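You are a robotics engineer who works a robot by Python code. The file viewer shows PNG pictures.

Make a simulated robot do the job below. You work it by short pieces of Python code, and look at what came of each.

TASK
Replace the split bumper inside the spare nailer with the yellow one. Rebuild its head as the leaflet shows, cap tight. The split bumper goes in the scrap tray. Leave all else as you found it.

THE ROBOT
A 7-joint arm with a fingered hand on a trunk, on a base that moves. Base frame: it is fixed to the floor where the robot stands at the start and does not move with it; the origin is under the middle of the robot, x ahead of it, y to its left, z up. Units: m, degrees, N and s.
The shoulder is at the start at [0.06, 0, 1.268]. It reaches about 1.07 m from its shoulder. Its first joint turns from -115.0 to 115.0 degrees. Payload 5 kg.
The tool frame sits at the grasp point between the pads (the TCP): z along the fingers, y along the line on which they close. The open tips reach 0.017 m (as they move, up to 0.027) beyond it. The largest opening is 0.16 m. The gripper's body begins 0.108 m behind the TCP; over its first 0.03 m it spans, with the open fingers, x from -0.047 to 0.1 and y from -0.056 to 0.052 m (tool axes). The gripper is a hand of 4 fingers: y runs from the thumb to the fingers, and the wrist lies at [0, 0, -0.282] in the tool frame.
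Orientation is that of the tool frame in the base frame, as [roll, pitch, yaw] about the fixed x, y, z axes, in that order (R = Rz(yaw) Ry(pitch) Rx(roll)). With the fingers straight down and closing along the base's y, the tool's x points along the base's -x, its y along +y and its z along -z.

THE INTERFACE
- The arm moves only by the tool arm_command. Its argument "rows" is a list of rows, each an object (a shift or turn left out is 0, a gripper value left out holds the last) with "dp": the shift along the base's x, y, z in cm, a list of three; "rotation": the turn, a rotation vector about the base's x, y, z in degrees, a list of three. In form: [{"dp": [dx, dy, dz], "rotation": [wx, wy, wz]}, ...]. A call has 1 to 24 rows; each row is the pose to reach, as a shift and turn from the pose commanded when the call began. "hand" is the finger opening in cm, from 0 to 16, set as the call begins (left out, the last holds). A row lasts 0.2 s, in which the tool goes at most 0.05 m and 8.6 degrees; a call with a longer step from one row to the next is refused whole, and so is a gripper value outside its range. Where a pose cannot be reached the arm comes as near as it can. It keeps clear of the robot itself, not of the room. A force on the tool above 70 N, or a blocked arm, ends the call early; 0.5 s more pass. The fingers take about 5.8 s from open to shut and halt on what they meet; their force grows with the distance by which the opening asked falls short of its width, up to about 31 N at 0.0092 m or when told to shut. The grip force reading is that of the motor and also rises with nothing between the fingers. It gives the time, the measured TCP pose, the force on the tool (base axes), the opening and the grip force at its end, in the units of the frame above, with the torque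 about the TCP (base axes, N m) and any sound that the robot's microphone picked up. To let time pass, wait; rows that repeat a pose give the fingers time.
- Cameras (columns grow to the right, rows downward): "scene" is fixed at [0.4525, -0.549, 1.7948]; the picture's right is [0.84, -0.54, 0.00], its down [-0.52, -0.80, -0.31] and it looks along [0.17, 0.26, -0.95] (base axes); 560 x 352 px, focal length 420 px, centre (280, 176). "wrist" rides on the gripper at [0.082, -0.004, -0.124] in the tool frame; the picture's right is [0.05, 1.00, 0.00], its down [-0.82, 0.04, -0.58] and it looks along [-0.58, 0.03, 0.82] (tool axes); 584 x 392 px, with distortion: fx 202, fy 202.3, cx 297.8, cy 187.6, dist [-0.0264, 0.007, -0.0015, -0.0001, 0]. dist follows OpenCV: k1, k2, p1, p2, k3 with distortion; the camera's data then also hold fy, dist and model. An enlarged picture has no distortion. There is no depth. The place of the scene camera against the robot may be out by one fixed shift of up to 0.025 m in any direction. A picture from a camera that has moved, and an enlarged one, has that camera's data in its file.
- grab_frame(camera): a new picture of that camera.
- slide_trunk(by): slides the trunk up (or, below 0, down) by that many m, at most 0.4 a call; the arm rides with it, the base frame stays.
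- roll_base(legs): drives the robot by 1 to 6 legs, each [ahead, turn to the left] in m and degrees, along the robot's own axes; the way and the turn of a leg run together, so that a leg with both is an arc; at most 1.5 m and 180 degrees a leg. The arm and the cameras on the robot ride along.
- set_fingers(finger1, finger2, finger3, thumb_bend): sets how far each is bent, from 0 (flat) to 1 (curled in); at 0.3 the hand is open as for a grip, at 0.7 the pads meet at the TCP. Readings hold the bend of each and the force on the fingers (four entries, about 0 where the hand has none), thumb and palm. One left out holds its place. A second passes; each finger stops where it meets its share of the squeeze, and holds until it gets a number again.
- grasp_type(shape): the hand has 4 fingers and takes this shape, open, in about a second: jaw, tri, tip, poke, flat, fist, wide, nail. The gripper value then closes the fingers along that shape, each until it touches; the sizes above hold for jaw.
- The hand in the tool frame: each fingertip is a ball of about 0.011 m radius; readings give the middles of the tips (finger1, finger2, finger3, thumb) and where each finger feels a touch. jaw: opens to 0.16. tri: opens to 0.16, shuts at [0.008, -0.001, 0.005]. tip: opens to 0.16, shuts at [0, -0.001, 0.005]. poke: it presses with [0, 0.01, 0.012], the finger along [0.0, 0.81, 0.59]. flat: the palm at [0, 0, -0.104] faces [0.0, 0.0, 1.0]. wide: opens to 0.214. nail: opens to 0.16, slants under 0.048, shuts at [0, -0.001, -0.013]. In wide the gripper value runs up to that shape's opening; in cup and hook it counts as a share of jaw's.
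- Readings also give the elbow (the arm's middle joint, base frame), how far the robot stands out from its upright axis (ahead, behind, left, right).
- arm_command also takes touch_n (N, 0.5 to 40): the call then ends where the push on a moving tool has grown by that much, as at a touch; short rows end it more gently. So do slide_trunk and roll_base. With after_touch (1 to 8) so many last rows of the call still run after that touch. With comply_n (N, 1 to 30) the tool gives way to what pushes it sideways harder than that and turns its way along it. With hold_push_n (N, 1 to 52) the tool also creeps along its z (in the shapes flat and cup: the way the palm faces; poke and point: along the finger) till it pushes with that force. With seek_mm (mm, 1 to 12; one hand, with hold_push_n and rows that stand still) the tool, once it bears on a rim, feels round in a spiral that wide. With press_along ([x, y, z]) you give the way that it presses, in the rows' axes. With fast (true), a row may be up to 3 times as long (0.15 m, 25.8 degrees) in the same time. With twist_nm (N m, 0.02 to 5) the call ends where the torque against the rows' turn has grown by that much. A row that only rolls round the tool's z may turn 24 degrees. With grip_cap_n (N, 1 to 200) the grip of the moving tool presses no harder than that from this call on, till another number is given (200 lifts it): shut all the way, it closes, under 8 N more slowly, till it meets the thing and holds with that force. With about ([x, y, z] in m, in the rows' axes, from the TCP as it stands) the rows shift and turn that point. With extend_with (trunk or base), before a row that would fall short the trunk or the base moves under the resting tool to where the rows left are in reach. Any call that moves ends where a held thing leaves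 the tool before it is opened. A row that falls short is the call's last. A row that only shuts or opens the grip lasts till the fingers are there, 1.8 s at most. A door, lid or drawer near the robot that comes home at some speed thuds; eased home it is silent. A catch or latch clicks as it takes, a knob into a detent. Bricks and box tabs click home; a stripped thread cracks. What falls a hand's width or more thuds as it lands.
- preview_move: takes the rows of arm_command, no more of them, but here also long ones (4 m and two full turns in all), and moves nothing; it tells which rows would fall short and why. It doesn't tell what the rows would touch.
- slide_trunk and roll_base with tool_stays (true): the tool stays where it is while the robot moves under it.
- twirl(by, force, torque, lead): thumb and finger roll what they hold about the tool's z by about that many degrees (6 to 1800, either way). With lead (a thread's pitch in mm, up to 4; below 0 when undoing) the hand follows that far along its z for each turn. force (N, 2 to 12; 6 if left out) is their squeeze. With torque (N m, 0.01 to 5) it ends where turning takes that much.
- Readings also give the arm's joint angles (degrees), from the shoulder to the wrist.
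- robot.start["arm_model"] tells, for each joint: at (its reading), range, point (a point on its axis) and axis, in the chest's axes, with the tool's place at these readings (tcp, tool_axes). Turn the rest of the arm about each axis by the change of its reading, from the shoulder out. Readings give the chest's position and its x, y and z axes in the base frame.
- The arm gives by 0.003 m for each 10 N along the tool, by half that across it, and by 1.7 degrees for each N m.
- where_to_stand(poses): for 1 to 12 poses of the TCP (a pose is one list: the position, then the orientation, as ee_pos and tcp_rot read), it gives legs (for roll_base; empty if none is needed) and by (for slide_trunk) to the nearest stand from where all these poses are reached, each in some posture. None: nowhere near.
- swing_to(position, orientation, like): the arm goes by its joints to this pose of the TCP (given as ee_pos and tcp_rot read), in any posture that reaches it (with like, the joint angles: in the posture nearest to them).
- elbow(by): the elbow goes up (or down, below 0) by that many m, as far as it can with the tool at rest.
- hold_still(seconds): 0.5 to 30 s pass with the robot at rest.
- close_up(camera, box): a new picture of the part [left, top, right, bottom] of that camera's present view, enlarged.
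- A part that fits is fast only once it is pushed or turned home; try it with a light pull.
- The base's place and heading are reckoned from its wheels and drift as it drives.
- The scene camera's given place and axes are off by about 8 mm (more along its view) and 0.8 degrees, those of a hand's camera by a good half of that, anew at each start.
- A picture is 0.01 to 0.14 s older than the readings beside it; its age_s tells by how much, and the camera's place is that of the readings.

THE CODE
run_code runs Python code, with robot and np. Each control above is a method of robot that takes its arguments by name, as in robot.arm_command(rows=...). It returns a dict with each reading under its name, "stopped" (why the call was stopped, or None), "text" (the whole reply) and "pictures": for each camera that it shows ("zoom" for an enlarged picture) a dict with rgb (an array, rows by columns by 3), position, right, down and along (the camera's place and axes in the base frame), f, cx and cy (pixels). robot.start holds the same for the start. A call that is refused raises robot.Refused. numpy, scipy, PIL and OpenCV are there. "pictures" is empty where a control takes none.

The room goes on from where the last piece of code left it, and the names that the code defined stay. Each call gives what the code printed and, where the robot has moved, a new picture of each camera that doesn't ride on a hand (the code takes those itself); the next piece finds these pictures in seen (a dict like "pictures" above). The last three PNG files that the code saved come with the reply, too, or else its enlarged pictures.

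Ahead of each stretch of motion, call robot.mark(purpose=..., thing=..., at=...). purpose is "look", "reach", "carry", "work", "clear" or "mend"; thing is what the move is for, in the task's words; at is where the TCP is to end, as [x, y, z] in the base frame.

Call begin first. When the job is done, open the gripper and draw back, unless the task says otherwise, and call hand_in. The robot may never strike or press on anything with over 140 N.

Request:
begin()

```text
The code runs in /workdir/runs/start0.
clock: 0.0
ee_pos: [0.2458, -0.434, 1.0622]
tcp_rot: [-180.0, 0.0, 180.0]
ft_force: [-0.6, 0.0, 0.3]
torque: [0.01, -0.01, -0.04]
opening: 0.1599
grip_force: 0.1
shape: jaw
bend: [0.3, 0.3, 0.3, 0.3]
finger forces: [0.1, 0.0, 0.0, 0.0, 0.0, 0.0]
fingertips: [[0.0302, 0.0899, 0.0066], [-0.0003, 0.0902, 0.0069], [-0.0303, 0.0905, 0.0074], [0.0003, -0.0922, 0.0039]]
joint angles: [20.3, 34.6, -56.6, 116.5, 22.9, 58.1, 155.7]
elbow: [0.2698, -0.1112, 1.5744]
trunk travel left (down, up): [-0.877, 0.113]
robot x, y, heading: [-0.0005, -0.002, 0.1]
stands out: [0.347, 0.302, 0.345, 0.541]
chest position: [-0.0, 0.0007, 1.2685]
chest axes: [[1.0, 0.0, 0.0], [0.0, 1.0, 0.0001], [0.0, -0.0001, 1.0]]
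at 0 s; pictures: scene
```

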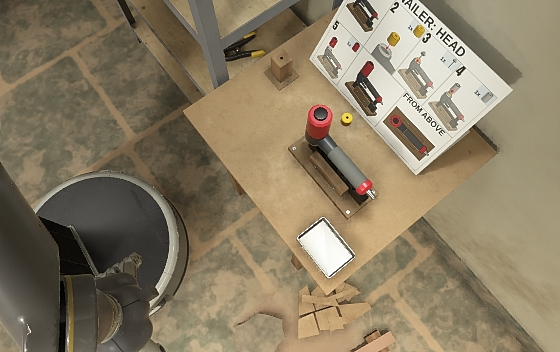

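```python
import json
from PIL import Image
print({k:(v if k not in('pictures','text') else None) for k,v in robot.start.items()})
def save(p,name):
    Image.fromarray(p['rgb']).save(name)
r=robot.close_up(camera='scene',box=[300,0,520,180]);p=r['pictures']['zoom'];print(p['rgb'].shape,{k:v for k,v in p.items() if k!='rgb'});save(p,'a.png')
r=robot.close_up(camera='scene',box=[260,80,420,240]);save(r['pictures']['zoom'],'b.png')
r=robot.grab_frame(camera='wrist');print(r['text']);save(r['pictures']['wrist'],'c.png')
```

```text
{'stopped': None, 'text': None, 'clock': 0.0, 'ee_pos': [0.2458, -0.434, 1.0622], 'tcp_rot': [-180.0, 0.0, 180.0], 'ft_force': [-0.6, 0.0, 0.3], 'torque': [0.01, -0.01, -0.04], 'opening': 0.1599, 'grip_force': 0.1, 'shape': 'jaw', 'bend': [0.3, 0.3, 0.3, 0.3], 'finger forces': [0.1, 0.0, 0.0, 0.0, 0.0, 0.0], 'fingertips': [[0.0302, 0.0899, 0.0066], [-0.0003, 0.0902, 0.0069], [-0.0303, 0.0905, 0.0074], [0.0003, -0.0922, 0.0039]], 'joint angles': [20.3, 34.6, -56.6, 116.5, 22.9, 58.1, 155.7], 'elbow': [0.2698, -0.1112, 1.5744], 'trunk travel left (down, up)': [-0.877, 0.113], 'robot x, y, heading': [-0.0005, -0.002, 0.1], 'stands out': [0.347, 0.302, 0.345, 0.541], 'chest position': [-0.0, 0.0007, 1.2685], 'chest axes': [[1.0, 0.0, 0.0], [0.0, 1.0, 0.0001], [0.0, -0.0001, 1.0]], 'pictures': None, 'arm_model': {'at': [20.26, 34.56, -56.64, 116.53, 22.92, 58.06, 155.7], 'range': [[-112.0, 112.0], [-18.0, 155.0], [-147.0, 147.0], [2.0, 147.0], [-164.0, 164.0], [-164.0, 164.0], [-172.0, 172.0]], 'point': [[0.06, 0.0001, -0.0999], [0.06, 0.0001, 0.0001], [0.1217, -0.0227, 0.0956], [0.2712, -0.1131, 0.3063], [0.2778, -0.2314, 0.2486], [0.2467, -0.4329, 0.0756], [0.2467, -0.4329, 0.0056]], 'axis': [[0.0, -0.0001, -1.0], [0.3463, 0.9381, -0.0001], [0.5322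, -0.1964, 0.8235], [0.8357, 0.2777, -0.4738], [-0.1164, -0.7536, -0.647], [0.7893, -0.3563, -0.5001], [0.0002, 0.0002, -1.0]], 'slides': [False, False, False, False, False, False, False], 'tcp': [0.2467, -0.4328, -0.2061], 'tool_axes': [[-1.0, 0.0002, -0.0002], [0.0002, 1.0, 0.0002], [0.0002, 0.0002, -1.0]]}}
(352, 560, 3) {'position': array([ 0.4525, -0.549 ,  1.7948]), 'right': array([ 0.8385, -0.5449,  0.    ]), 'down': array([-0.5175, -0.7964, -0.313 ]), 'along': array([ 0.1706,  0.2625, -0.9497]), 'f': 821.8, 'cx': 25.8, 'cy': 344.2, 'age_s': 0.042}
taken
at 0 s; pictures: a.png, b.png, c.png
```

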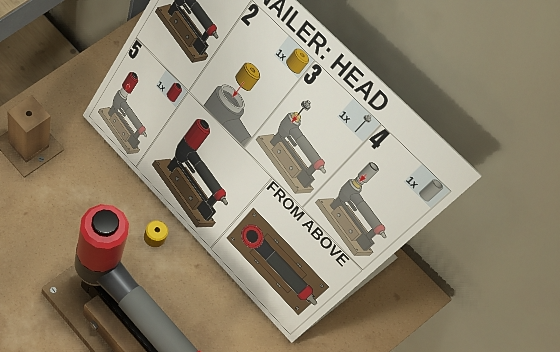

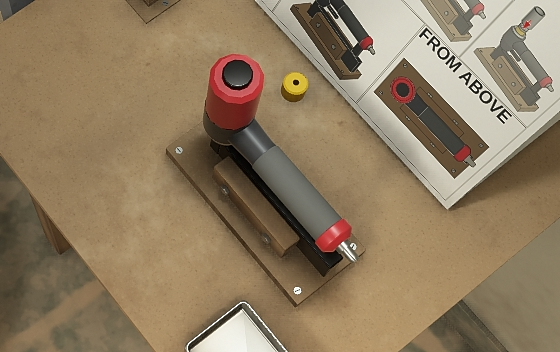

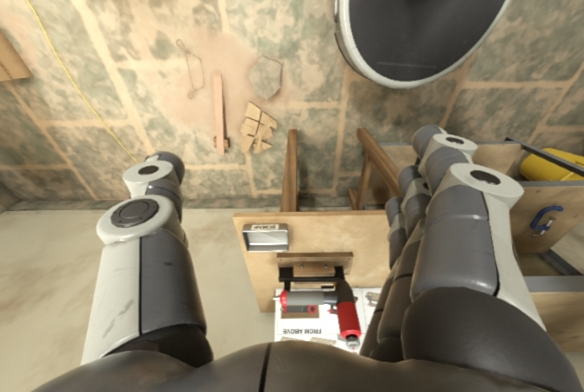

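```python
def zoom(cam,box,name=None,up=2):
    r=robot.close_up(camera=cam,box=box);p=r['pictures']['zoom']
    if name:
        im=Image.fromarray(p['rgb']);im=im.resize((im.width*up,im.height*up),Image.LANCZOS);im.save(name)
    return p
zoom('scene',[330,0,425,70],'a.png');zoom('scene',[390,35,505,135],'b.png');zoom('scene',[305,15,400,120],'c.png')
```

```text
at 0 s; pictures: a.png, b.png, c.png
```

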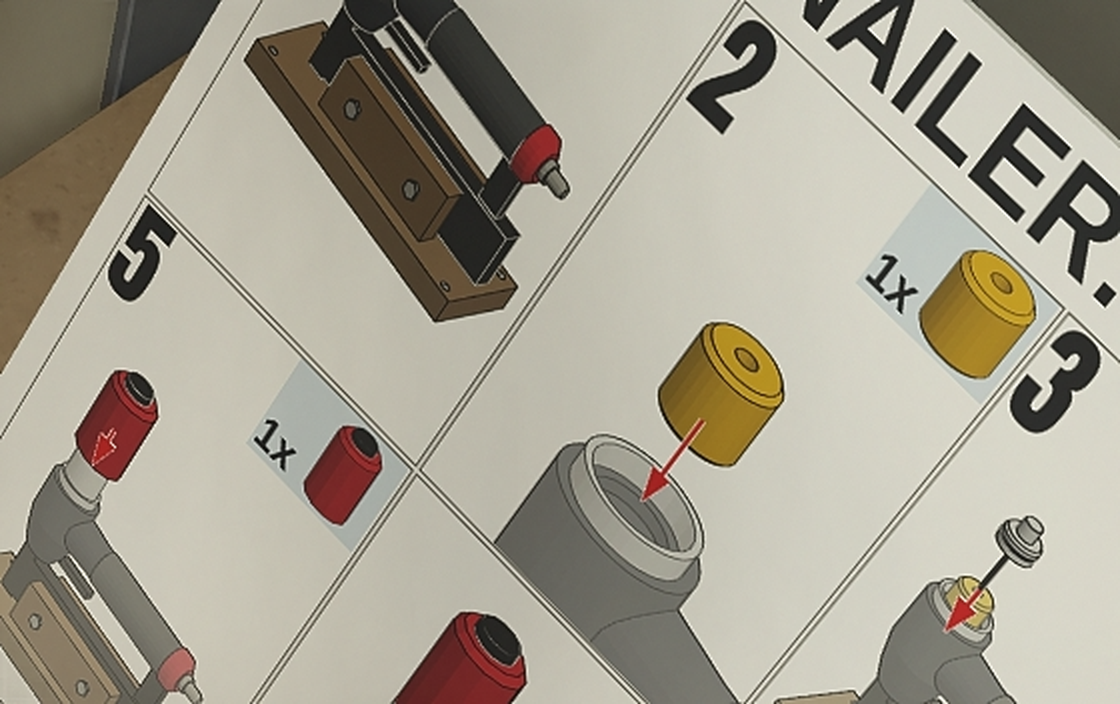

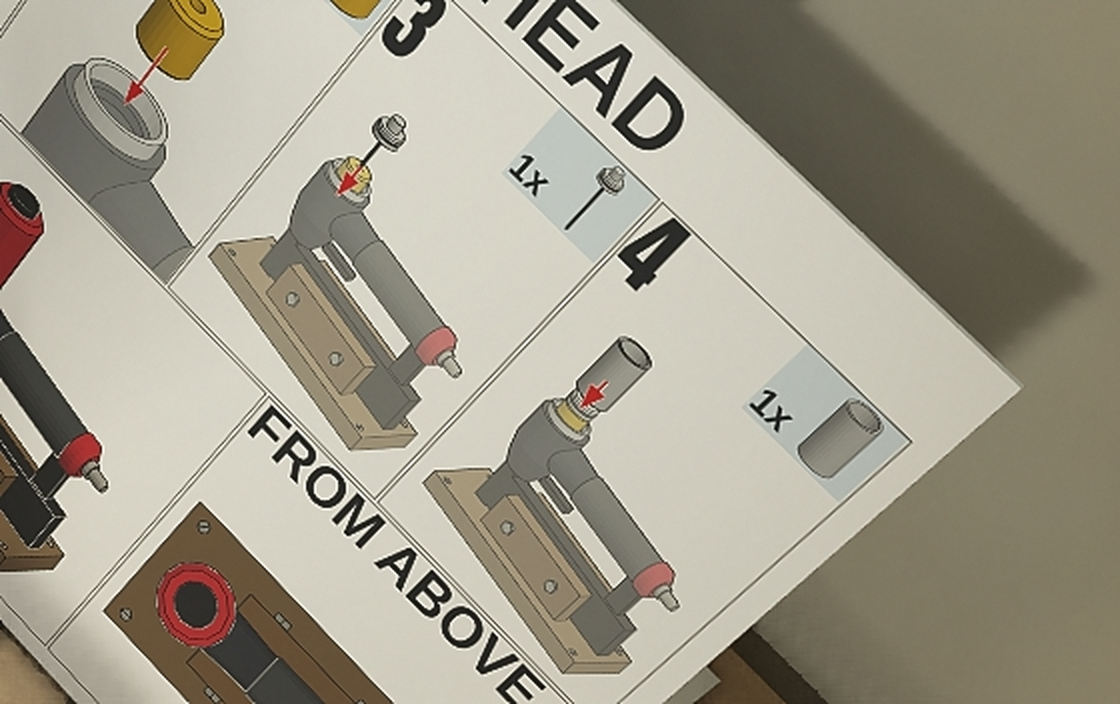

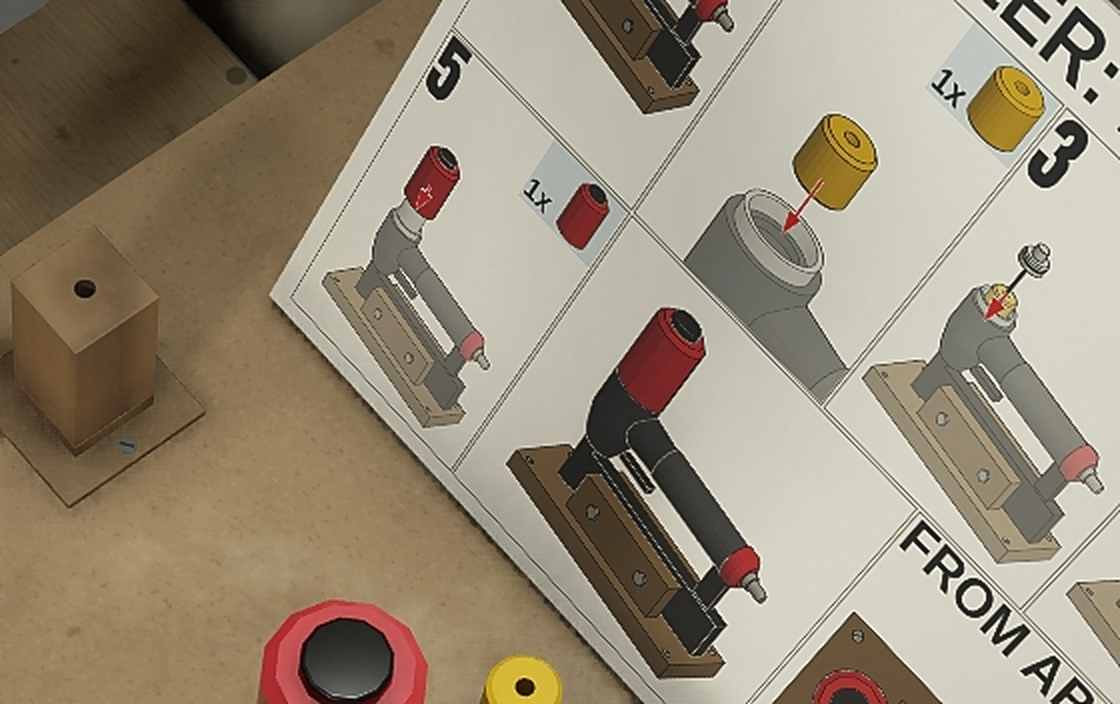

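```python
Z={}
Z['s_cap']=zoom('scene',[280,95,375,155],'a.png');Z['s_tray']=zoom('scene',[275,195,400,290],'b.png');Z['w0']=zoom('wrist',[225,200,400,360],'c.png')
for k,p in Z.items():print(k,p['rgb'].shape,{a:v for a,v in p.items() if a!='rgb'})
```

```text
s_cap (352, 560, 3) {'position': array([ 0.4525, -0.549 ,  1.7948]), 'right': array([ 0.8385, -0.5449,  0.    ]), 'down': array([-0.5175, -0.7964, -0.313 ]), 'along': array([ 0.1706,  0.2625, -0.9497]), 'f': 2465.5, 'cx': 1.3, 'cy': 475.2, 'age_s': 0.042}
s_tray (352, 560, 3) {'position': array([ 0.4525, -0.549 ,  1.7948]), 'right': array([ 0.8385, -0.5449,  0.    ]), 'down': array([-0.5175, -0.7964, -0.313 ]), 'along': array([ 0.1706,  0.2625, -0.9497]), 'f': 1557.1, 'cx': 66.9, 'cy': -70.4, 'age_s': 0.042}
w0 (391, 584, 3) {'position': array([ 0.165 , -0.4365,  1.1863]), 'right': array([-0.05  ,  0.9988,  0.0019]), 'down': array([0.8154, 0.0397, 0.5775]), 'along': array([ 0.5767,  0.0305, -0.8164]), 'f': 482.0, 'cx': 255.8, 'cy': -29.5, 'age_s': 0.04}
at 0 s; pictures: a.png, b.png, c.png
```

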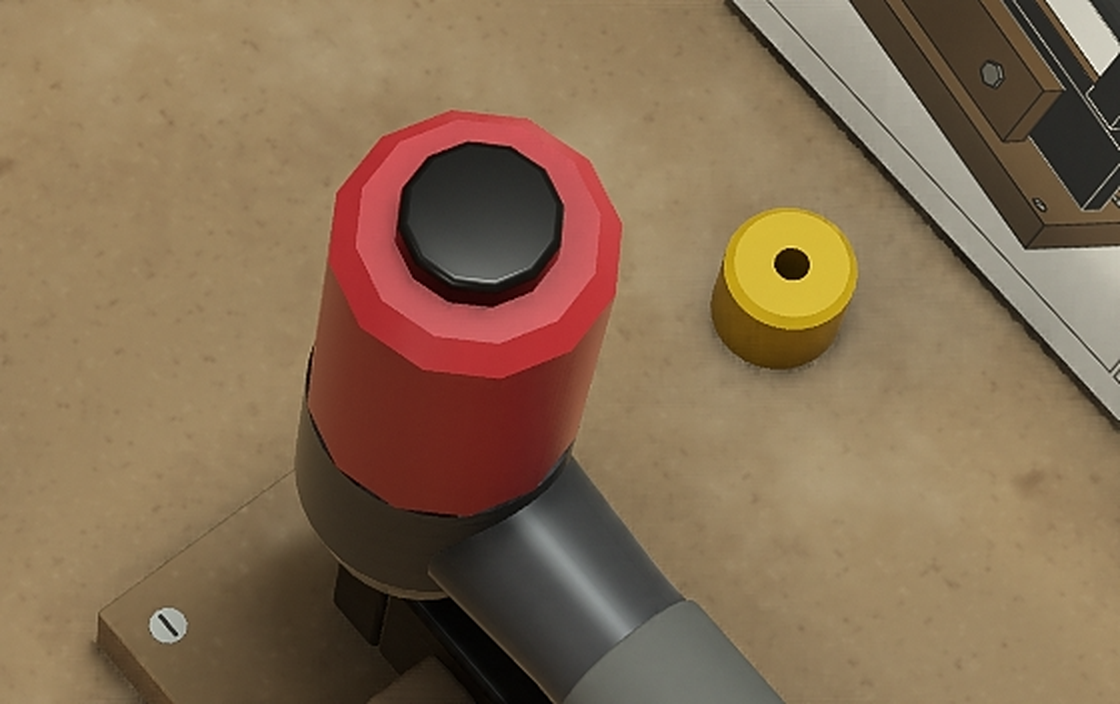

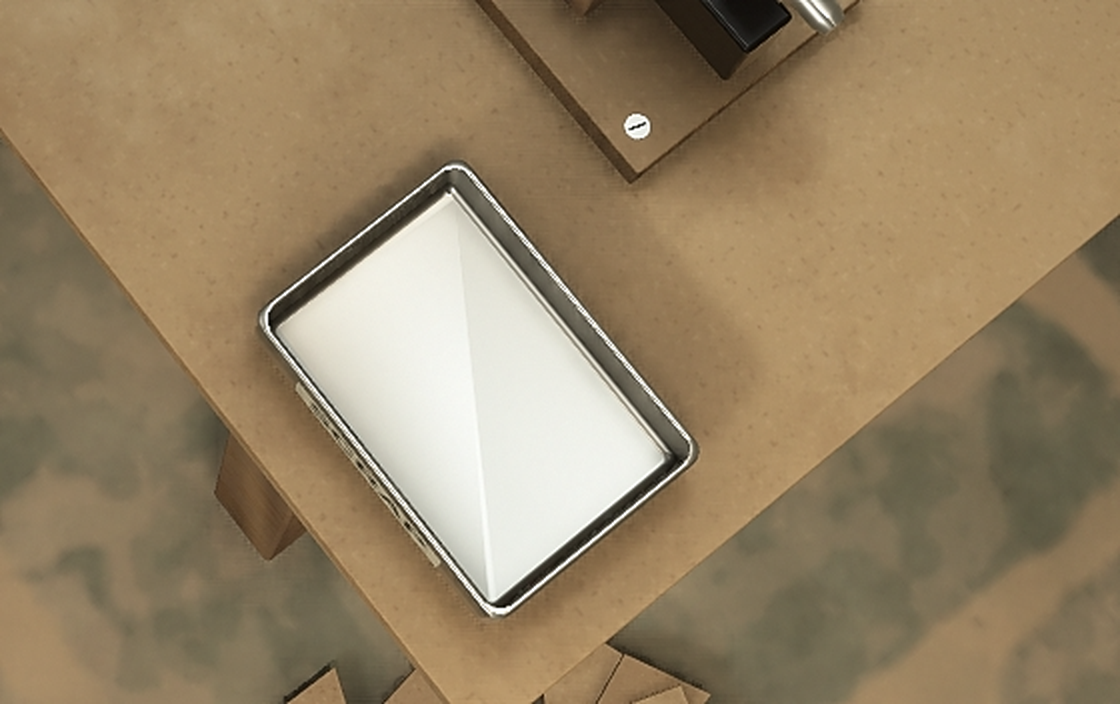

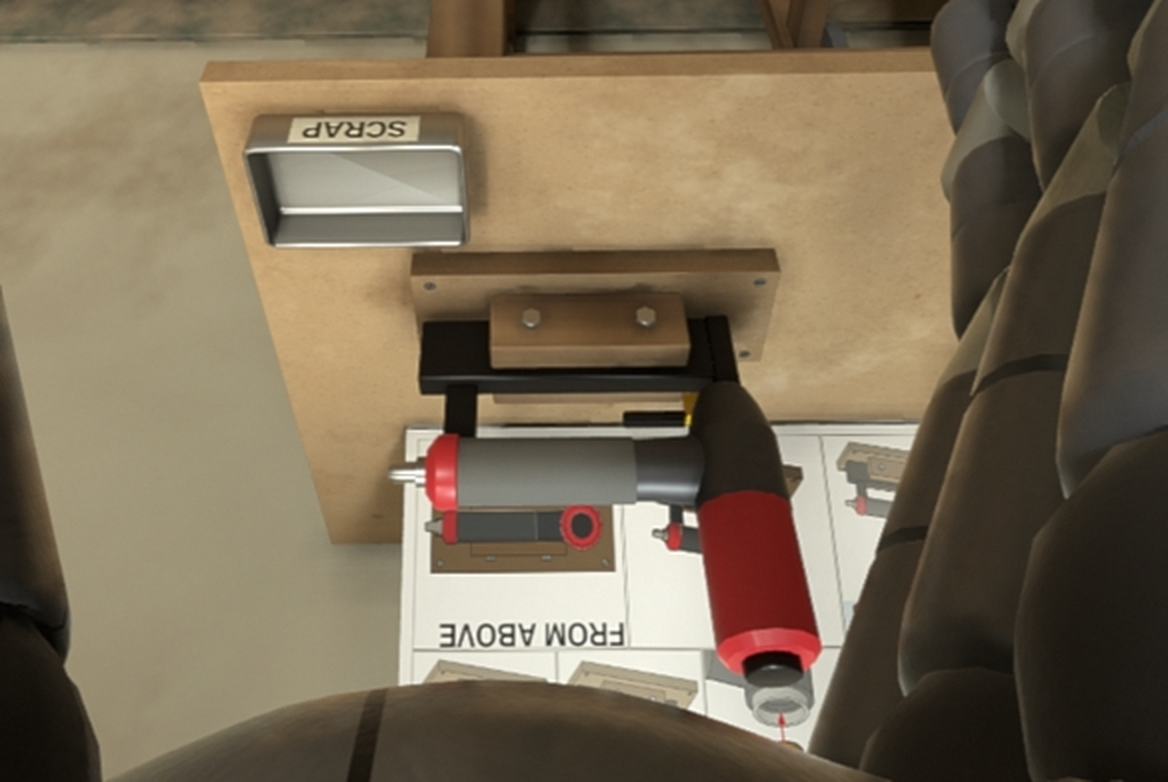

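```python
def ray(p,u,v,up=2):
    u=(u+0.5)/up-0.5; v=(v+0.5)/up-0.5
    d=np.array(p['right'])*(u-p['cx'])/p['f']+np.array(p['down'])*(v-p['cy'])/p['f']+np.array(p['along'])
    return np.array(p['position']),d/np.linalg.norm(d)
def tri(*rs):
    A=np.zeros((3,3));b=np.zeros(3)
    for o,d in rs:
        M=np.eye(3)-np.outer(d,d);A+=M;b+=M@o
    x=np.linalg.solve(A,b)
    return x.round(4),[round(float(np.linalg.norm(np.cross(x-o,d))),4) for o,d in rs]
def onz(r,z):
    o,d=r;return (o+d*(z-o[2])/d[2]).round(4)
def proj(p,X,up=2):
    d=np.array(X)-p['position'];z=d@p['along']
    return np.array([(p['cx']+p['f']*(d@p['right'])/z+0.5)*up-0.5,(p['cy']+p['f']*(d@p['down'])/z+0.5)*up-0.5]).T
print('screwL',tri(ray(Z['s_cap'],168,625),ray(Z['w0'],759,282)))
print('screwR',tri(ray(Z['s_tray'],637,126),ray(Z['w0'],429,286)))
print('captop',tri(ray(Z['s_cap'],481,214),ray(Z['w0'],775,675)))
print('tray c',tri(ray(Z['s_tray'],497,612),ray(Z['w0'],249,153)))
print('tray c',tri(ray(Z['s_tray'],455,164),ray(Z['w0'],465,243)))
S0=robot.start['pictures']['scene']
print('table',tri(ray(S0,327,295,1),ray(Z['w0'],201,82)))
Z['s_stand']=zoom('scene',[235,35,330,100],'a.png')
Z['s_top']=zoom('scene',[110,0,330,130],'b.png')
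Z['w1']=zoom('wrist',[400,100,584,330],'c.png')
```

```text
screwL (array([ 0.7019, -0.2396,  0.8019]), [0.0076, 0.0076])
screwR (array([ 0.7161, -0.4519,  0.8036]), [0.011, 0.011])
captop (array([ 0.7411, -0.268 ,  1.0045]), [0.0064, 0.0064])
tray c (array([ 0.5861, -0.5529,  0.8123]), [0.0109, 0.0109])
tray c (array([ 0.6576, -0.4302,  0.8133]), [0.0099, 0.0099])
table (array([ 0.5627, -0.5834,  0.7819]), [0.012, 0.012])
at 0 s; pictures: a.png, b.png, c.png
```

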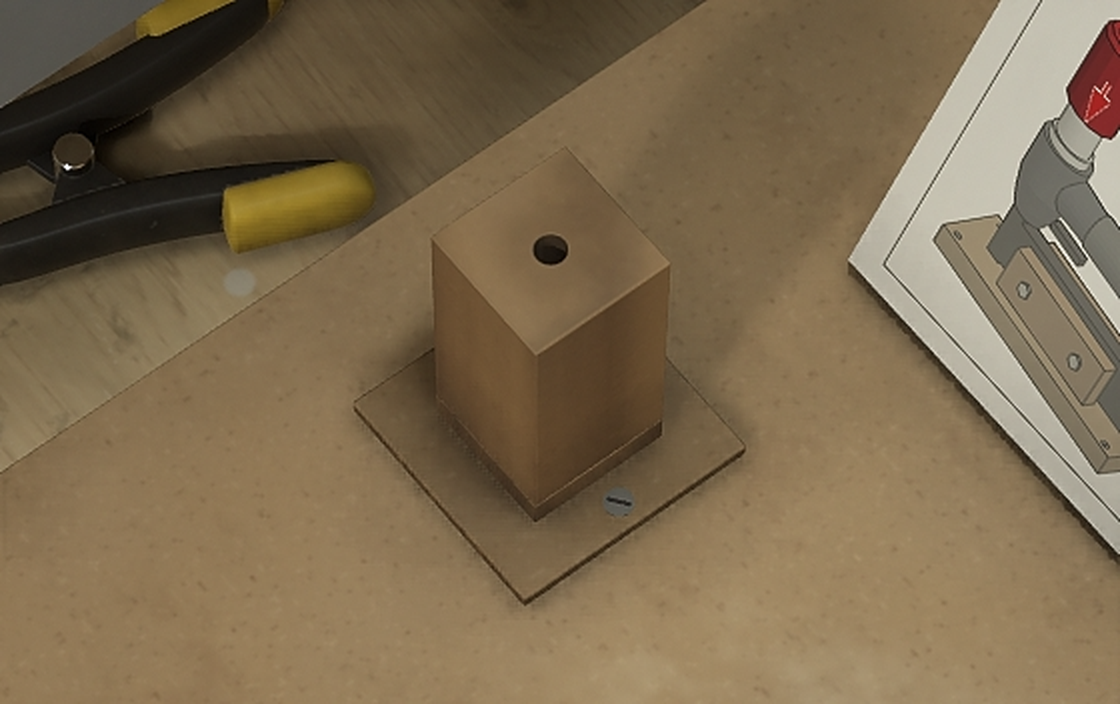

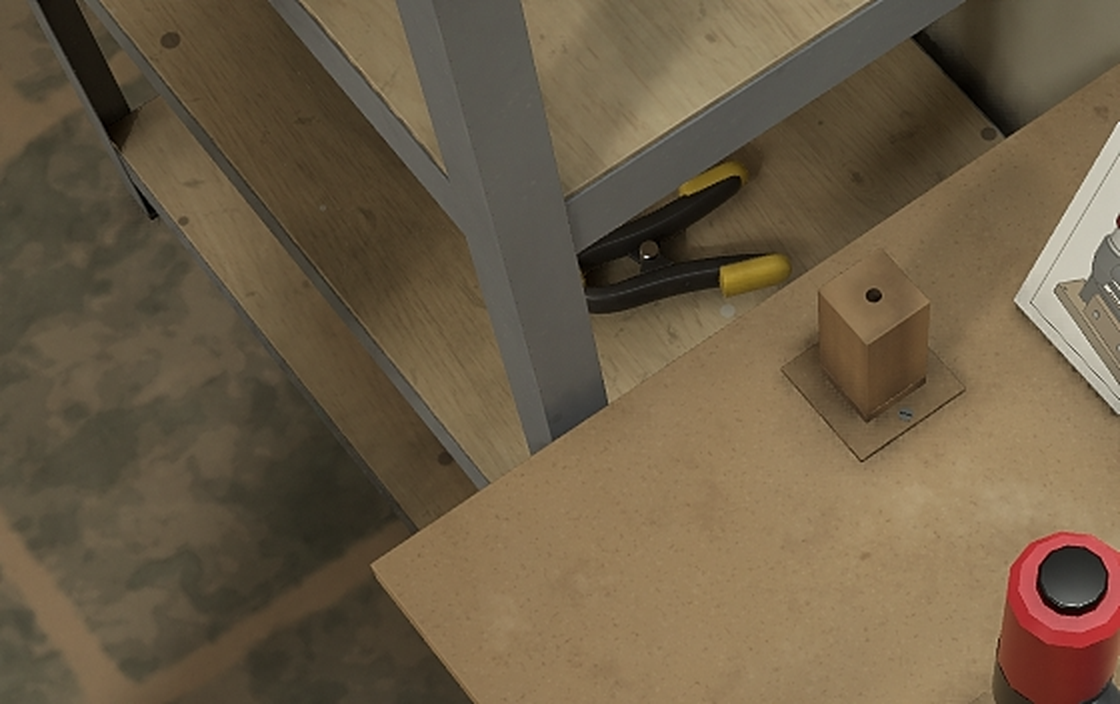

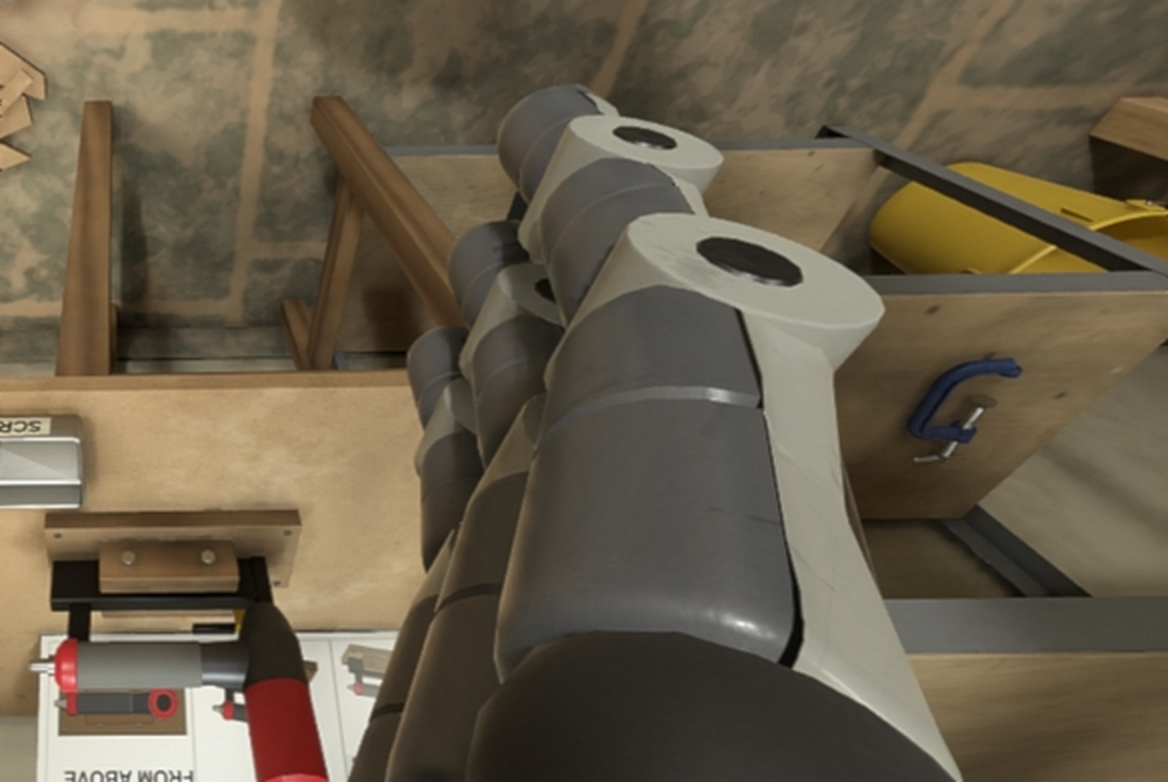

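```python
print('yellow top',onz(ray(Z['s_cap'],791,263),0.808))
print('stand plate corner',onz(ray(Z['s_stand'],525,600),0.788),onz(ray(Z['s_stand'],744,449),0.788),onz(ray(Z['s_stand'],354,404),0.788))
print('stand foot',onz(ray(Z['s_stand'],536,520),0.788))
for z in (0.84,0.85,0.86,0.87):print(z,onz(ray(Z['s_stand'],538,356),z),onz(ray(Z['s_stand'],550,249),z))
print('table corners',[onz(ray(S0,*uv,1),0.785) for uv in [(183,111),(327,295),(497,151),(308,26)]])
print('leaflet foot',[onz(ray(S0,*uv,1),0.785) for uv in [(309,60),(416,175)]])
for z in (0.95,1.0,1.05,1.1):print('leaf top',onz(ray(S0,513,90,1),z))
for z in (0.7,0.8,0.9,1.0,1.1,1.2):print('shelf',z,onz(ray(Z['s_top'],607,402),z),onz(ray(Z['s_top'],565,200),z),onz(ray(Z['s_top'],578,255),z),onz(ray(Z['s_top'],520,0),z))
print('leg foot',onz(ray(Z['s_tray'],217,493),0),onz(ray(Z['w1'],98,102),0),onz(ray(Z['w1'],325,98),0))
for z in (0.2,0.3):print('base',onz(ray(S0,186,250,1),z),onz(ray(S0,160,195,1),z))
poses=[[0.74,-0.27,0.98,180,0,180],[0.74,-0.27,1.12,180,0,180],[0.83,-0.24,0.80,180,0,180],[0.78,-0.05,0.88,180,0,180],[0.62,-0.49,0.82,180,0,180],[0.62,-0.2,0.84,180,0,180]]
print(robot.where_to_stand(poses=poses)['text'])
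```

```text
yellow top [ 0.8629 -0.2369  0.808 ]
stand plate corner [ 0.7645 -0.065   0.788 ] [ 0.8343 -0.0591  0.788 ] [0.7587 0.0056 0.788 ]
stand foot [ 0.7791 -0.0475  0.788 ]
0.84 [ 0.7872 -0.036   0.84  ] [ 0.806  -0.0125  0.84  ]
0.85 [ 0.7837 -0.0414  0.85  ] [ 0.8023 -0.0181  0.85  ]
0.86 [ 0.7802 -0.0467  0.86  ] [ 0.7986 -0.0237  0.86  ]
0.87 [ 0.7767 -0.0521  0.87  ] [ 0.7949 -0.0293  0.87  ]
table corners [array([0.5165, 0.024 , 0.785 ]), array([ 0.5671, -0.5723,  0.785 ]), array([ 1.1404, -0.518 ,  0.785 ]), array([0.9479, 0.0661, 0.785 ])]
leaflet foot [array([ 0.8868, -0.0288,  0.785 ]), array([ 0.9241, -0.4553,  0.785 ])]
leaf top [ 1.1596 -0.4313  0.95  ]
leaf top [ 1.1178 -0.4383  1.    ]
leaf top [ 1.0759 -0.4452  1.05  ]
leaf top [ 1.0341 -0.4522  1.1   ]
shelf 0.7 [0.688  0.0905 0.7   ] [0.7381 0.2238 0.7   ] [0.7249 0.1861 0.7   ] [0.7894 0.3663 0.7   ]
shelf 0.8 [0.6665 0.0321 0.8   ] [0.712  0.1532 0.8   ] [0.7    0.1189 0.8   ] [0.7586 0.2827 0.8   ]
shelf 0.9 [ 0.645  -0.0263  0.9   ] [0.6859 0.0826 0.9   ] [0.6751 0.0518 0.9   ] [0.7279 0.1991 0.9   ]
shelf 1.0 [ 0.6235 -0.0847  1.    ] [0.6598 0.012  1.    ] [ 0.6502 -0.0154  1.    ] [0.6971 0.1155 1.    ]
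shelf 1.1 [ 0.602  -0.1431  1.1   ] [ 0.6337 -0.0586  1.1   ] [ 0.6254 -0.0825  1.1   ] [0.6663 0.0319 1.1   ]
shelf 1.2 [ 0.5805 -0.2015  1.2   ] [ 0.6077 -0.1292  1.2   ] [ 0.6005 -0.1496  1.2   ] [ 0.6355 -0.0517  1.2   ]
leg foot [ 0.6077 -0.3965  0.    ] [ 0.5784 -0.4442  0.    ] [ 0.5511 -0.0384  0.    ]
base [ 0.281  -0.1615  0.2   ] [0.3    0.0832 0.2   ]
base [ 0.2918 -0.1858  0.3   ] [0.3095 0.0435 0.3   ]
legs: [[0.225, 0.0]]
by: 0.0
at 0 s; pictures: scene
```

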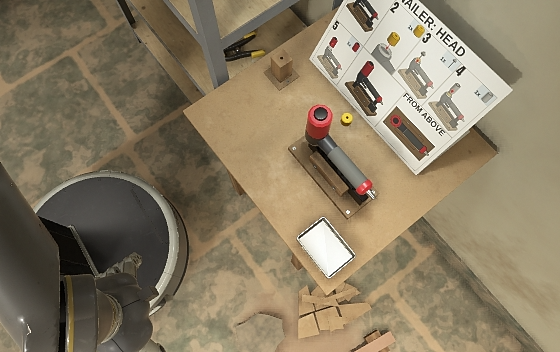

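```python
from scipy.spatial.transform import Rotation as Rot
from scipy.optimize import least_squares
AM=robot.start['arm_model']
def fk(q,chest=np.array([0,0,1.2685]),full=False):
    R=np.eye(3);t=np.zeros(3);pts=[]
    for i in range(7):
        p=np.array(AM['point'][i]);a=np.array(AM['axis'][i]);a=a/np.linalg.norm(a)
        pts.append(R@p+t+chest)
        Ri=Rot.from_rotvec(a*np.radians(q[i]-AM['at'][i])).as_matrix()
        t=t+R@(p-Ri@p);R=R@Ri
    P=R@np.array(AM['tcp'])+t+chest;T=R@np.array(AM['tool_axes']).T
    return (P,T,pts) if full else (P,T)
def Rdown(yaw): # yaw 0 = default (tool x along -x)
    return Rot.from_euler('z',yaw,degrees=True).as_matrix()@np.diag([-1.,1,-1])
def ik(P,T,chest,q0=None):
    q0=np.array(AM['at'] if q0 is None else q0,float)
    lo,hi=np.array(AM['range']).T
    lo=lo.copy();hi=hi.copy();lo[6]=-400;hi[6]=400
    def f(q):
        p,t=fk(q,chest);return np.r_[(p-P)*1000,Rot.from_matrix(t@T.T).as_rotvec()*300,(q-q0)*0.01]
    s=least_squares(f,np.clip(q0,lo+.1,hi-.1),bounds=(lo,hi));return s.x.round(0),np.linalg.norm(s.fun[:6]).round(1),fk(s.x,chest,True)[2][3].round(2)
for bx in (0.15,0.19):
    for P in [(0.745,-0.27,0.98),(0.745,-0.27,1.12),(0.86,-0.24,0.80),(0.80,-0.03,0.88),(0.62,-0.49,0.82),(0.62,-0.2,0.84)]:
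        print(bx,P,ik(np.array(P),Rdown(0),np.array([bx,0,1.2685])))
```

```text
0.15 (0.745, -0.27, 0.98) (array([ -6.,  56., -48.,  92.,  31.,  65., 193.]), np.float64(0.0), array([0.55, 0.01, 1.46]))
0.15 (0.745, -0.27, 1.12) (array([-10.,  45., -56.,  88.,  17.,  80., 194.]), np.float64(0.0), array([0.5 , 0.02, 1.52]))
0.15 (0.86, -0.24, 0.8) (array([  0.,  83., -42.,  59.,  36.,  65., 208.]), np.float64(0.0), array([ 0.6 , -0.03,  1.29]))
0.15 (0.8, -0.03, 0.88) (array([-27.,  65., -43.,  92.,  42.,  56., 215.]), np.float64(0.0), array([0.54, 0.14, 1.41]))
0.15 (0.62, -0.49, 0.82) (array([ 26.,  74., -39.,  77.,  39.,  57., 174.]), np.float64(0.0), array([ 0.54, -0.19,  1.34]))
0.15 (0.62, -0.2, 0.84) (array([ -5.,  57., -35., 116.,  60.,  36., 179.]), np.float64(0.0), array([0.55, 0.01, 1.45]))
0.19 (0.745, -0.27, 0.98) (array([ -7.,  52., -49., 100.,  33.,  61., 190.]), np.float64(0.0), array([0.57, 0.01, 1.48]))
0.19 (0.745, -0.27, 1.12) (array([-12.,  41., -58.,  96.,  17.,  76., 192.]), np.float64(0.0), array([0.52, 0.02, 1.54]))
0.19 (0.86, -0.24, 0.8) (array([ -2.,  79., -41.,  71.,  40.,  59., 203.]), np.float64(0.0), array([ 0.64, -0.01,  1.32]))
0.19 (0.8, -0.03, 0.88) (array([-29.,  61., -42., 100.,  45.,  51., 212.]), np.float64(0.0), array([0.57, 0.15, 1.43]))
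0.19 (0.62, -0.49, 0.82) (array([ 27.,  72., -39.,  83.,  42.,  53., 169.]), np.float64(0.0), array([ 0.57, -0.2 ,  1.36]))
0.19 (0.62, -0.2, 0.84) (array([ -3.,  55., -33., 122.,  67.,  32., 171.]), np.float64(0.0), array([ 0.59, -0.01,  1.46]))
at 0 s; pictures: none, as the robot has not moved
```

```python
def plane(p,a,b,up=2):
    o,d1=ray(p,*a,up);_,d2=ray(p,*b,up);n=np.cross(d1,d2);n/=np.linalg.norm(n);return n,n@o
def hit(r,pl):
    o,d=r;n,c=pl;return (o+d*(c-n@o)/(n@d)).round(3)
pl_lo=plane(Z['w1'],(890,600),(1168,595));pl_hi=plane(Z['w1'],(910,655),(1168,650))
for uv in [(270,0),(468,236)]:print('rail lo',hit(ray(Z['s_top'],*uv),pl_lo))
for uv in [(297,0),(445,180)]:print('rail hi',hit(ray(Z['s_top'],*uv),pl_hi))
pl2=plane(Z['w1'],(880,293),(1168,287))
for uv in [(85,0),(480,487)]:print('rail 2',hit(ray(Z['s_top'],*uv),pl2))
Z['s_base']=zoom('scene',[0,140,260,352],'a.png');Z['w_base']=zoom('wrist',[270,0,520,200],'b.png')
```

```text
rail lo [0.621 0.27  0.898]
rail lo [0.636 0.092 0.898]
rail hi [0.624 0.225 0.94 ]
rail hi [0.633 0.094 0.941]
rail 2 [0.58  0.7   0.509]
rail 2 [0.625 0.198 0.5  ]
at 0 s; pictures: a.png, b.png
```

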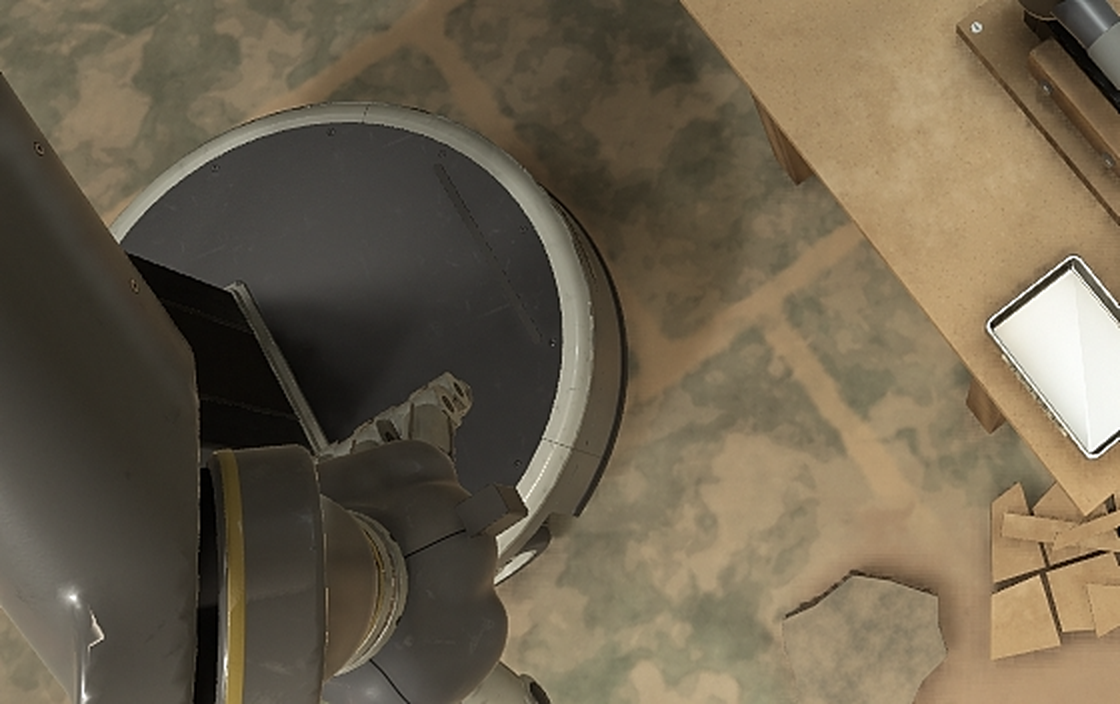

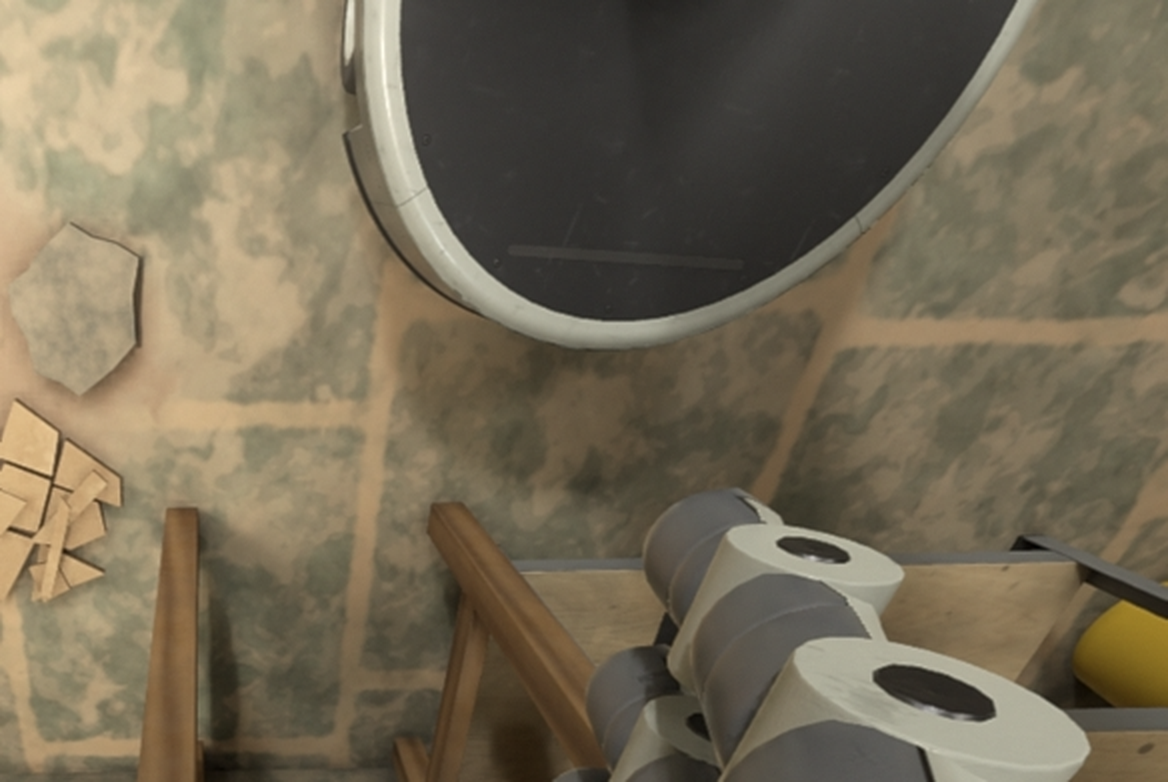

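```python
KEYS=['clock','stopped','ee_pos','tcp_rot','ft_force','torque','opening','grip_force','finger forces','joint angles','elbow']
last=robot.start
def show(r,more=()):
    global last
    last=r
    print({k:r.get(k) for k in KEYS+list(more)})
robot.mark(purpose='reach',thing='cap of the nailer',at=[0.05,-0.65,1.06])
r=robot.roll_base(legs=[[0.02,-45],[0.23,0]]);print(r['text']);last=r
```

```text
clock: 4.1
ee_pos: [0.0486, -0.6528, 1.0614]
tcp_rot: [-180.0, 0.0, 135.1]
ft_force: [1.0, 0.2, 1.1]
torque: [0.03, 0.01, 0.04]
opening: 0.1599
grip_force: 0.0
shape: jaw
bend: [0.3, 0.3, 0.3, 0.3]
finger forces: [0.0, 0.1, 0.0, 0.0, 0.0, 0.0]
fingertips: [[0.0302, 0.0899, 0.0066], [-0.0003, 0.0902, 0.0069], [-0.0303, 0.0905, 0.0074], [0.0003, -0.0922, 0.0039]]
joint angles: [20.2, 34.6, -56.7, 116.5, 22.9, 58.1, 155.7]
elbow: [0.2925, -0.4404, 1.5727]
trunk travel left (down, up): [-0.877, 0.113]
robot x, y, heading: [0.1832, -0.1682, -45.1]
stands out: [0.348, 0.302, 0.345, 0.541]
chest position: [0.1813, -0.1719, 1.268]
chest axes: [[0.7061, -0.7081, -0.0004], [0.7081, 0.7061, 0.0001], [0.0002, -0.0003, 1.0]]
at 4 s; pictures: scene
```

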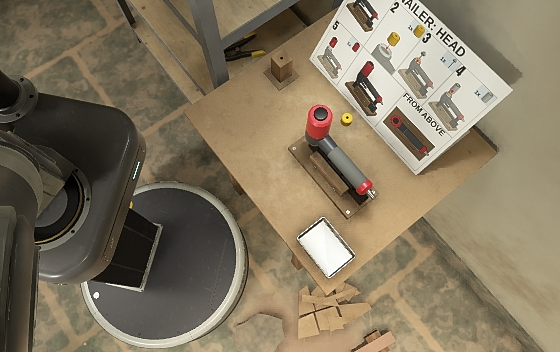

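```python
CH=np.array(last['chest position']);CA=np.array(last['chest axes']).T
def ik2(P,T,j3=None,q0=None):
    Pc=CA.T@(np.array(P)-CH);Tc=CA.T@T
    q0=np.array([-40,40,0,100,0,40,120] if q0 is None else q0,float)
    lo,hi=np.array(AM['range']).T;lo=lo.copy();hi=hi.copy();lo[6]=-400;hi[6]=400
    def f(q):
        p,t=fk(q,np.zeros(3));return np.r_[(p-Pc)*1000,Rot.from_matrix(t@Tc.T).as_rotvec()*300,(q-q0)*0.01,0 if j3 is None else (q[2]-j3)]
    s=least_squares(f,np.clip(q0,lo+.1,hi-.1),bounds=(lo,hi))
    return s.x.round(0),float(np.linalg.norm(s.fun[:6]).round(1)),(CA@fk(s.x,np.zeros(3),True)[2][3]+CH).round(2)
for j3 in (0,-20):
  for P in [(0.6,-0.42,1.1),(0.745,-0.27,0.98),(0.745,-0.27,1.12),(0.86,-0.24,0.80),(0.80,-0.04,0.88),(0.62,-0.49,0.82),(0.62,-0.2,0.84)]:
    print(P,ik2(P,Rdown(45),j3))
print(robot.preview_move(rows=[{'dp':[55,23,4],'rotation':[0,0,90]},{'dp':[75,61,-10],'rotation':[0,0,130]}])['text'])
```

```text
(0.6, -0.42, 1.1) (array([-16.,  13.,  -0., 123., -14.,  52., 183.]), 0.0, array([ 0.33, -0.27,  1.64]))
(0.745, -0.27, 0.98) (array([-39.,  36.,  -0., 108., -11.,  42., 208.]), 0.0, array([ 0.48, -0.24,  1.56]))
(0.745, -0.27, 1.12) (array([-39.,  23.,  -0., 104., -17.,  62., 202.]), 0.0, array([ 0.41, -0.23,  1.61]))
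(0.86, -0.24, 0.8) (array([-43.,  68.,  -0.,  76., -11.,  42., 212.]), 0.0, array([ 0.6 , -0.23,  1.38]))
(0.8, -0.04, 0.88) (array([-62.,  55.,  -0.,  89., -11.,  42., 231.]), 0.0, array([ 0.55, -0.12,  1.46]))
(0.62, -0.49, 0.82) (array([-10.,  53.,  -0., 110.,  -5.,  19., 185.]), 0.0, array([ 0.5 , -0.4 ,  1.47]))
(0.62, -0.2, 0.84) (array([-47.,  46.,  -0., 126.,  -2.,   8., 225.]), 0.0, array([ 0.53, -0.2 ,  1.51]))
(0.6, -0.42, 1.1) (array([-35.,  14., -20., 123.,  -7.,  52., 177.]), 0.0, array([ 0.35, -0.25,  1.63]))
(0.745, -0.27, 0.98) (array([-55.,  38., -20., 108.,   9.,  44., 192.]), 0.0, array([ 0.49, -0.18,  1.55]))
(0.745, -0.27, 1.12) (array([-55.,  24., -20., 104.,  -7.,  62., 194.]), 0.0, array([ 0.42, -0.19,  1.61]))
(0.86, -0.24, 0.8) (array([-56.,  70., -20.,  76.,  19.,  46., 192.]), 0.0, array([ 0.6 , -0.16,  1.36]))
(0.8, -0.04, 0.88) (array([-76.,  57., -20.,  89.,  16.,  45., 211.]), 0.0, array([ 0.53, -0.05,  1.45]))
(0.62, -0.49, 0.82) (array([-28.,  56., -20., 110.,  41.,  26., 144.]), 0.0, array([ 0.54, -0.33,  1.45]))
(0.62, -0.2, 0.84) (array([-66.,  49., -20., 126.,  62.,  19., 162.]), 0.0, array([ 0.52, -0.11,  1.49]))
every row is in reach
fingertips at the last pose, as now bent (base frame): [[0.707, -0.063, 0.955], [0.709, -0.033, 0.955], [0.712, -0.003, 0.955], [0.891, -0.049, 0.958]]
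at 4 s; pictures: scene
```

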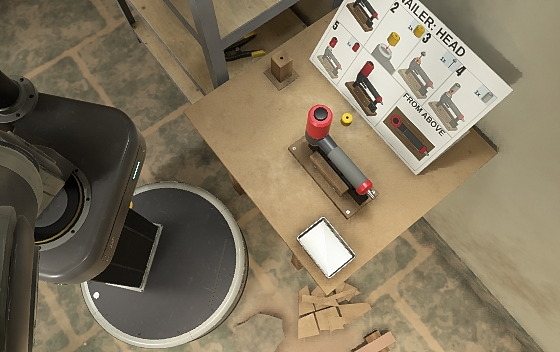

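```python
CH0=CH.copy()
for dz in (-0.15,-0.22):
  CH=CH0+[0,0,dz]
  for P in [(0.62,-0.42,1.1),(0.745,-0.27,0.98),(0.745,-0.27,1.12),(0.86,-0.24,0.80),(0.80,-0.04,0.88),(0.62,-0.49,0.82),(0.62,-0.3,0.85),(0.64,-0.13,0.83)]:
    print(dz,P,ik2(P,Rdown(90),0))
CH=CH0
```

```text
-0.15 (0.62, -0.42, 1.1) (array([-18.,   4.,  -0., 109., -22.,  79., 130.]), 0.0, array([ 0.29, -0.25,  1.5 ]))
-0.15 (0.745, -0.27, 0.98) (array([-39.,  22.,  -0., 104., -17.,  63., 157.]), 0.0, array([ 0.41, -0.23,  1.46]))
-0.15 (0.745, -0.27, 1.12) (array([-39.,  15.,  -0.,  93., -25.,  86., 149.]), 0.0, array([ 0.36, -0.23,  1.48]))
-0.15 (0.86, -0.24, 0.8) (array([-43.,  52.,  -0.,  83., -14.,  53., 164.]), 0.0, array([ 0.55, -0.23,  1.33]))
-0.15 (0.8, -0.04, 0.88) (array([-62.,  40.,  -0.,  91., -15.,  57., 182.]), 0.0, array([ 0.49, -0.13,  1.39]))
-0.15 (0.62, -0.49, 0.82) (array([-10.,  34.,  -0., 116.,  -9.,  36., 136.]), 0.0, array([ 0.43, -0.36,  1.42]))
-0.15 (0.62, -0.3, 0.85) (array([-33.,  23.,  -0., 129.,  -8.,  33., 160.]), 0.0, array([ 0.4 , -0.25,  1.46]))
-0.15 (0.64, -0.13, 0.83) (array([-57.,  27.,  -0., 126.,  -8.,  31., 184.]), 0.0, array([ 0.43, -0.17,  1.44]))
-0.22 (0.62, -0.42, 1.1) (array([-18.,   2.,  -0., 101., -27.,  92., 125.]), 0.0, array([ 0.27, -0.24,  1.43]))
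-0.22 (0.745, -0.27, 0.98) (array([-39.,  18.,  -0.,  99., -21.,  74., 153.]), 0.0, array([ 0.38, -0.23,  1.4 ]))
-0.22 (0.745, -0.27, 1.12) (array([-39.,  14.,  -0.,  84., -30.,  99., 144.]), 0.0, array([ 0.35, -0.23,  1.41]))
-0.22 (0.86, -0.24, 0.8) (array([-43.,  45.,  -0.,  83., -16.,  61., 161.]), 0.0, array([ 0.53, -0.23,  1.29]))
-0.22 (0.8, -0.04, 0.88) (array([-62.,  35.,  -0.,  89., -18.,  67., 179.]), 0.0, array([ 0.46, -0.14,  1.34]))
-0.22 (0.62, -0.49, 0.82) (array([-10.,  26.,  -0., 115., -12.,  46., 133.]), 0.0, array([ 0.39, -0.33,  1.38]))
-0.22 (0.62, -0.3, 0.85) (array([-33.,  14.,  -0., 128., -12.,  45., 156.]), 0.0, array([ 0.35, -0.24,  1.41]))
-0.22 (0.64, -0.13, 0.83) (array([-57.,  18.,  -0., 125., -11.,  43., 180.]), 0.0, array([ 0.38, -0.18,  1.4 ]))
at 4 s; pictures: none, as the robot has not moved
```

```python
def rpy(T): return Rot.from_matrix(T).as_euler('xyz',degrees=True).round(3).tolist()
def Rm(r): return Rot.from_euler('xyz',r['tcp_rot'],degrees=True).as_matrix()
robot.mark(purpose='reach',thing='cap of the nailer',at=[0.61,-0.42,1.07])
r=robot.slide_trunk(by=-0.14);show(r)
CH=np.array(last['chest position']);CA=np.array(last['chest axes']).T
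q,_,_=ik2((0.61,-0.42,1.07),Rdown(58),0);print(q)
r=robot.swing_to(position=[0.61,-0.42,1.07],orientation=rpy(Rdown(58)),like=q.tolist());show(r,['chest position'])
V={}
def wz(key,box,name=None,up=2):
    p=zoom('wrist',box,name,up);p['P']=np.array(last['ee_pos']);p['T']=Rm(last);Z[key]=p;return p
def wfull(name='c.png'):
    p=robot.grab_frame(camera='wrist')['pictures']['wrist'];im=Image.fromarray(p['rgb']);im.resize((im.width*2,im.height*2),Image.LANCZOS).save(name);return p
p=wfull()
```

```text
{'clock': 6.4, 'stopped': None, 'ee_pos': [0.0492, -0.6522, 0.9228], 'tcp_rot': [-180.0, 0.0, 135.1], 'ft_force': [-0.9, -0.9, -0.2], 'torque': [-0.01, 0.0, 0.03], 'opening': 0.1599, 'grip_force': 0.0, 'finger forces': [0.1, 0.0, 0.0, 0.0, 0.0, 0.1], 'joint angles': [20.2, 34.6, -56.7, 116.4, 22.9, 58.2, 155.7], 'elbow': [0.2905, -0.4405, 1.4342]}
[-17.   6.  -0. 114. -20.  71. 164.]
{'clock': 9.3, 'stopped': None, 'ee_pos': [0.6103, -0.4185, 1.071], 'tcp_rot': [-180.0, -0.1, -122.0], 'ft_force': [-1.0, 0.6, 0.0], 'torque': [-0.01, -0.02, -0.01], 'opening': 0.1599, 'grip_force': 0.1, 'finger forces': [0.0, 0.0, 0.0, 0.0, 0.0, 0.0], 'joint angles': [-18.5, 5.5, -1.5, 113.8, -19.9, 71.4, 164.2], 'elbow': [0.2874, -0.2472, 1.5081], 'chest position': [0.1805, -0.1709, 1.128]}
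at 9 s; pictures: scene, c.png
```

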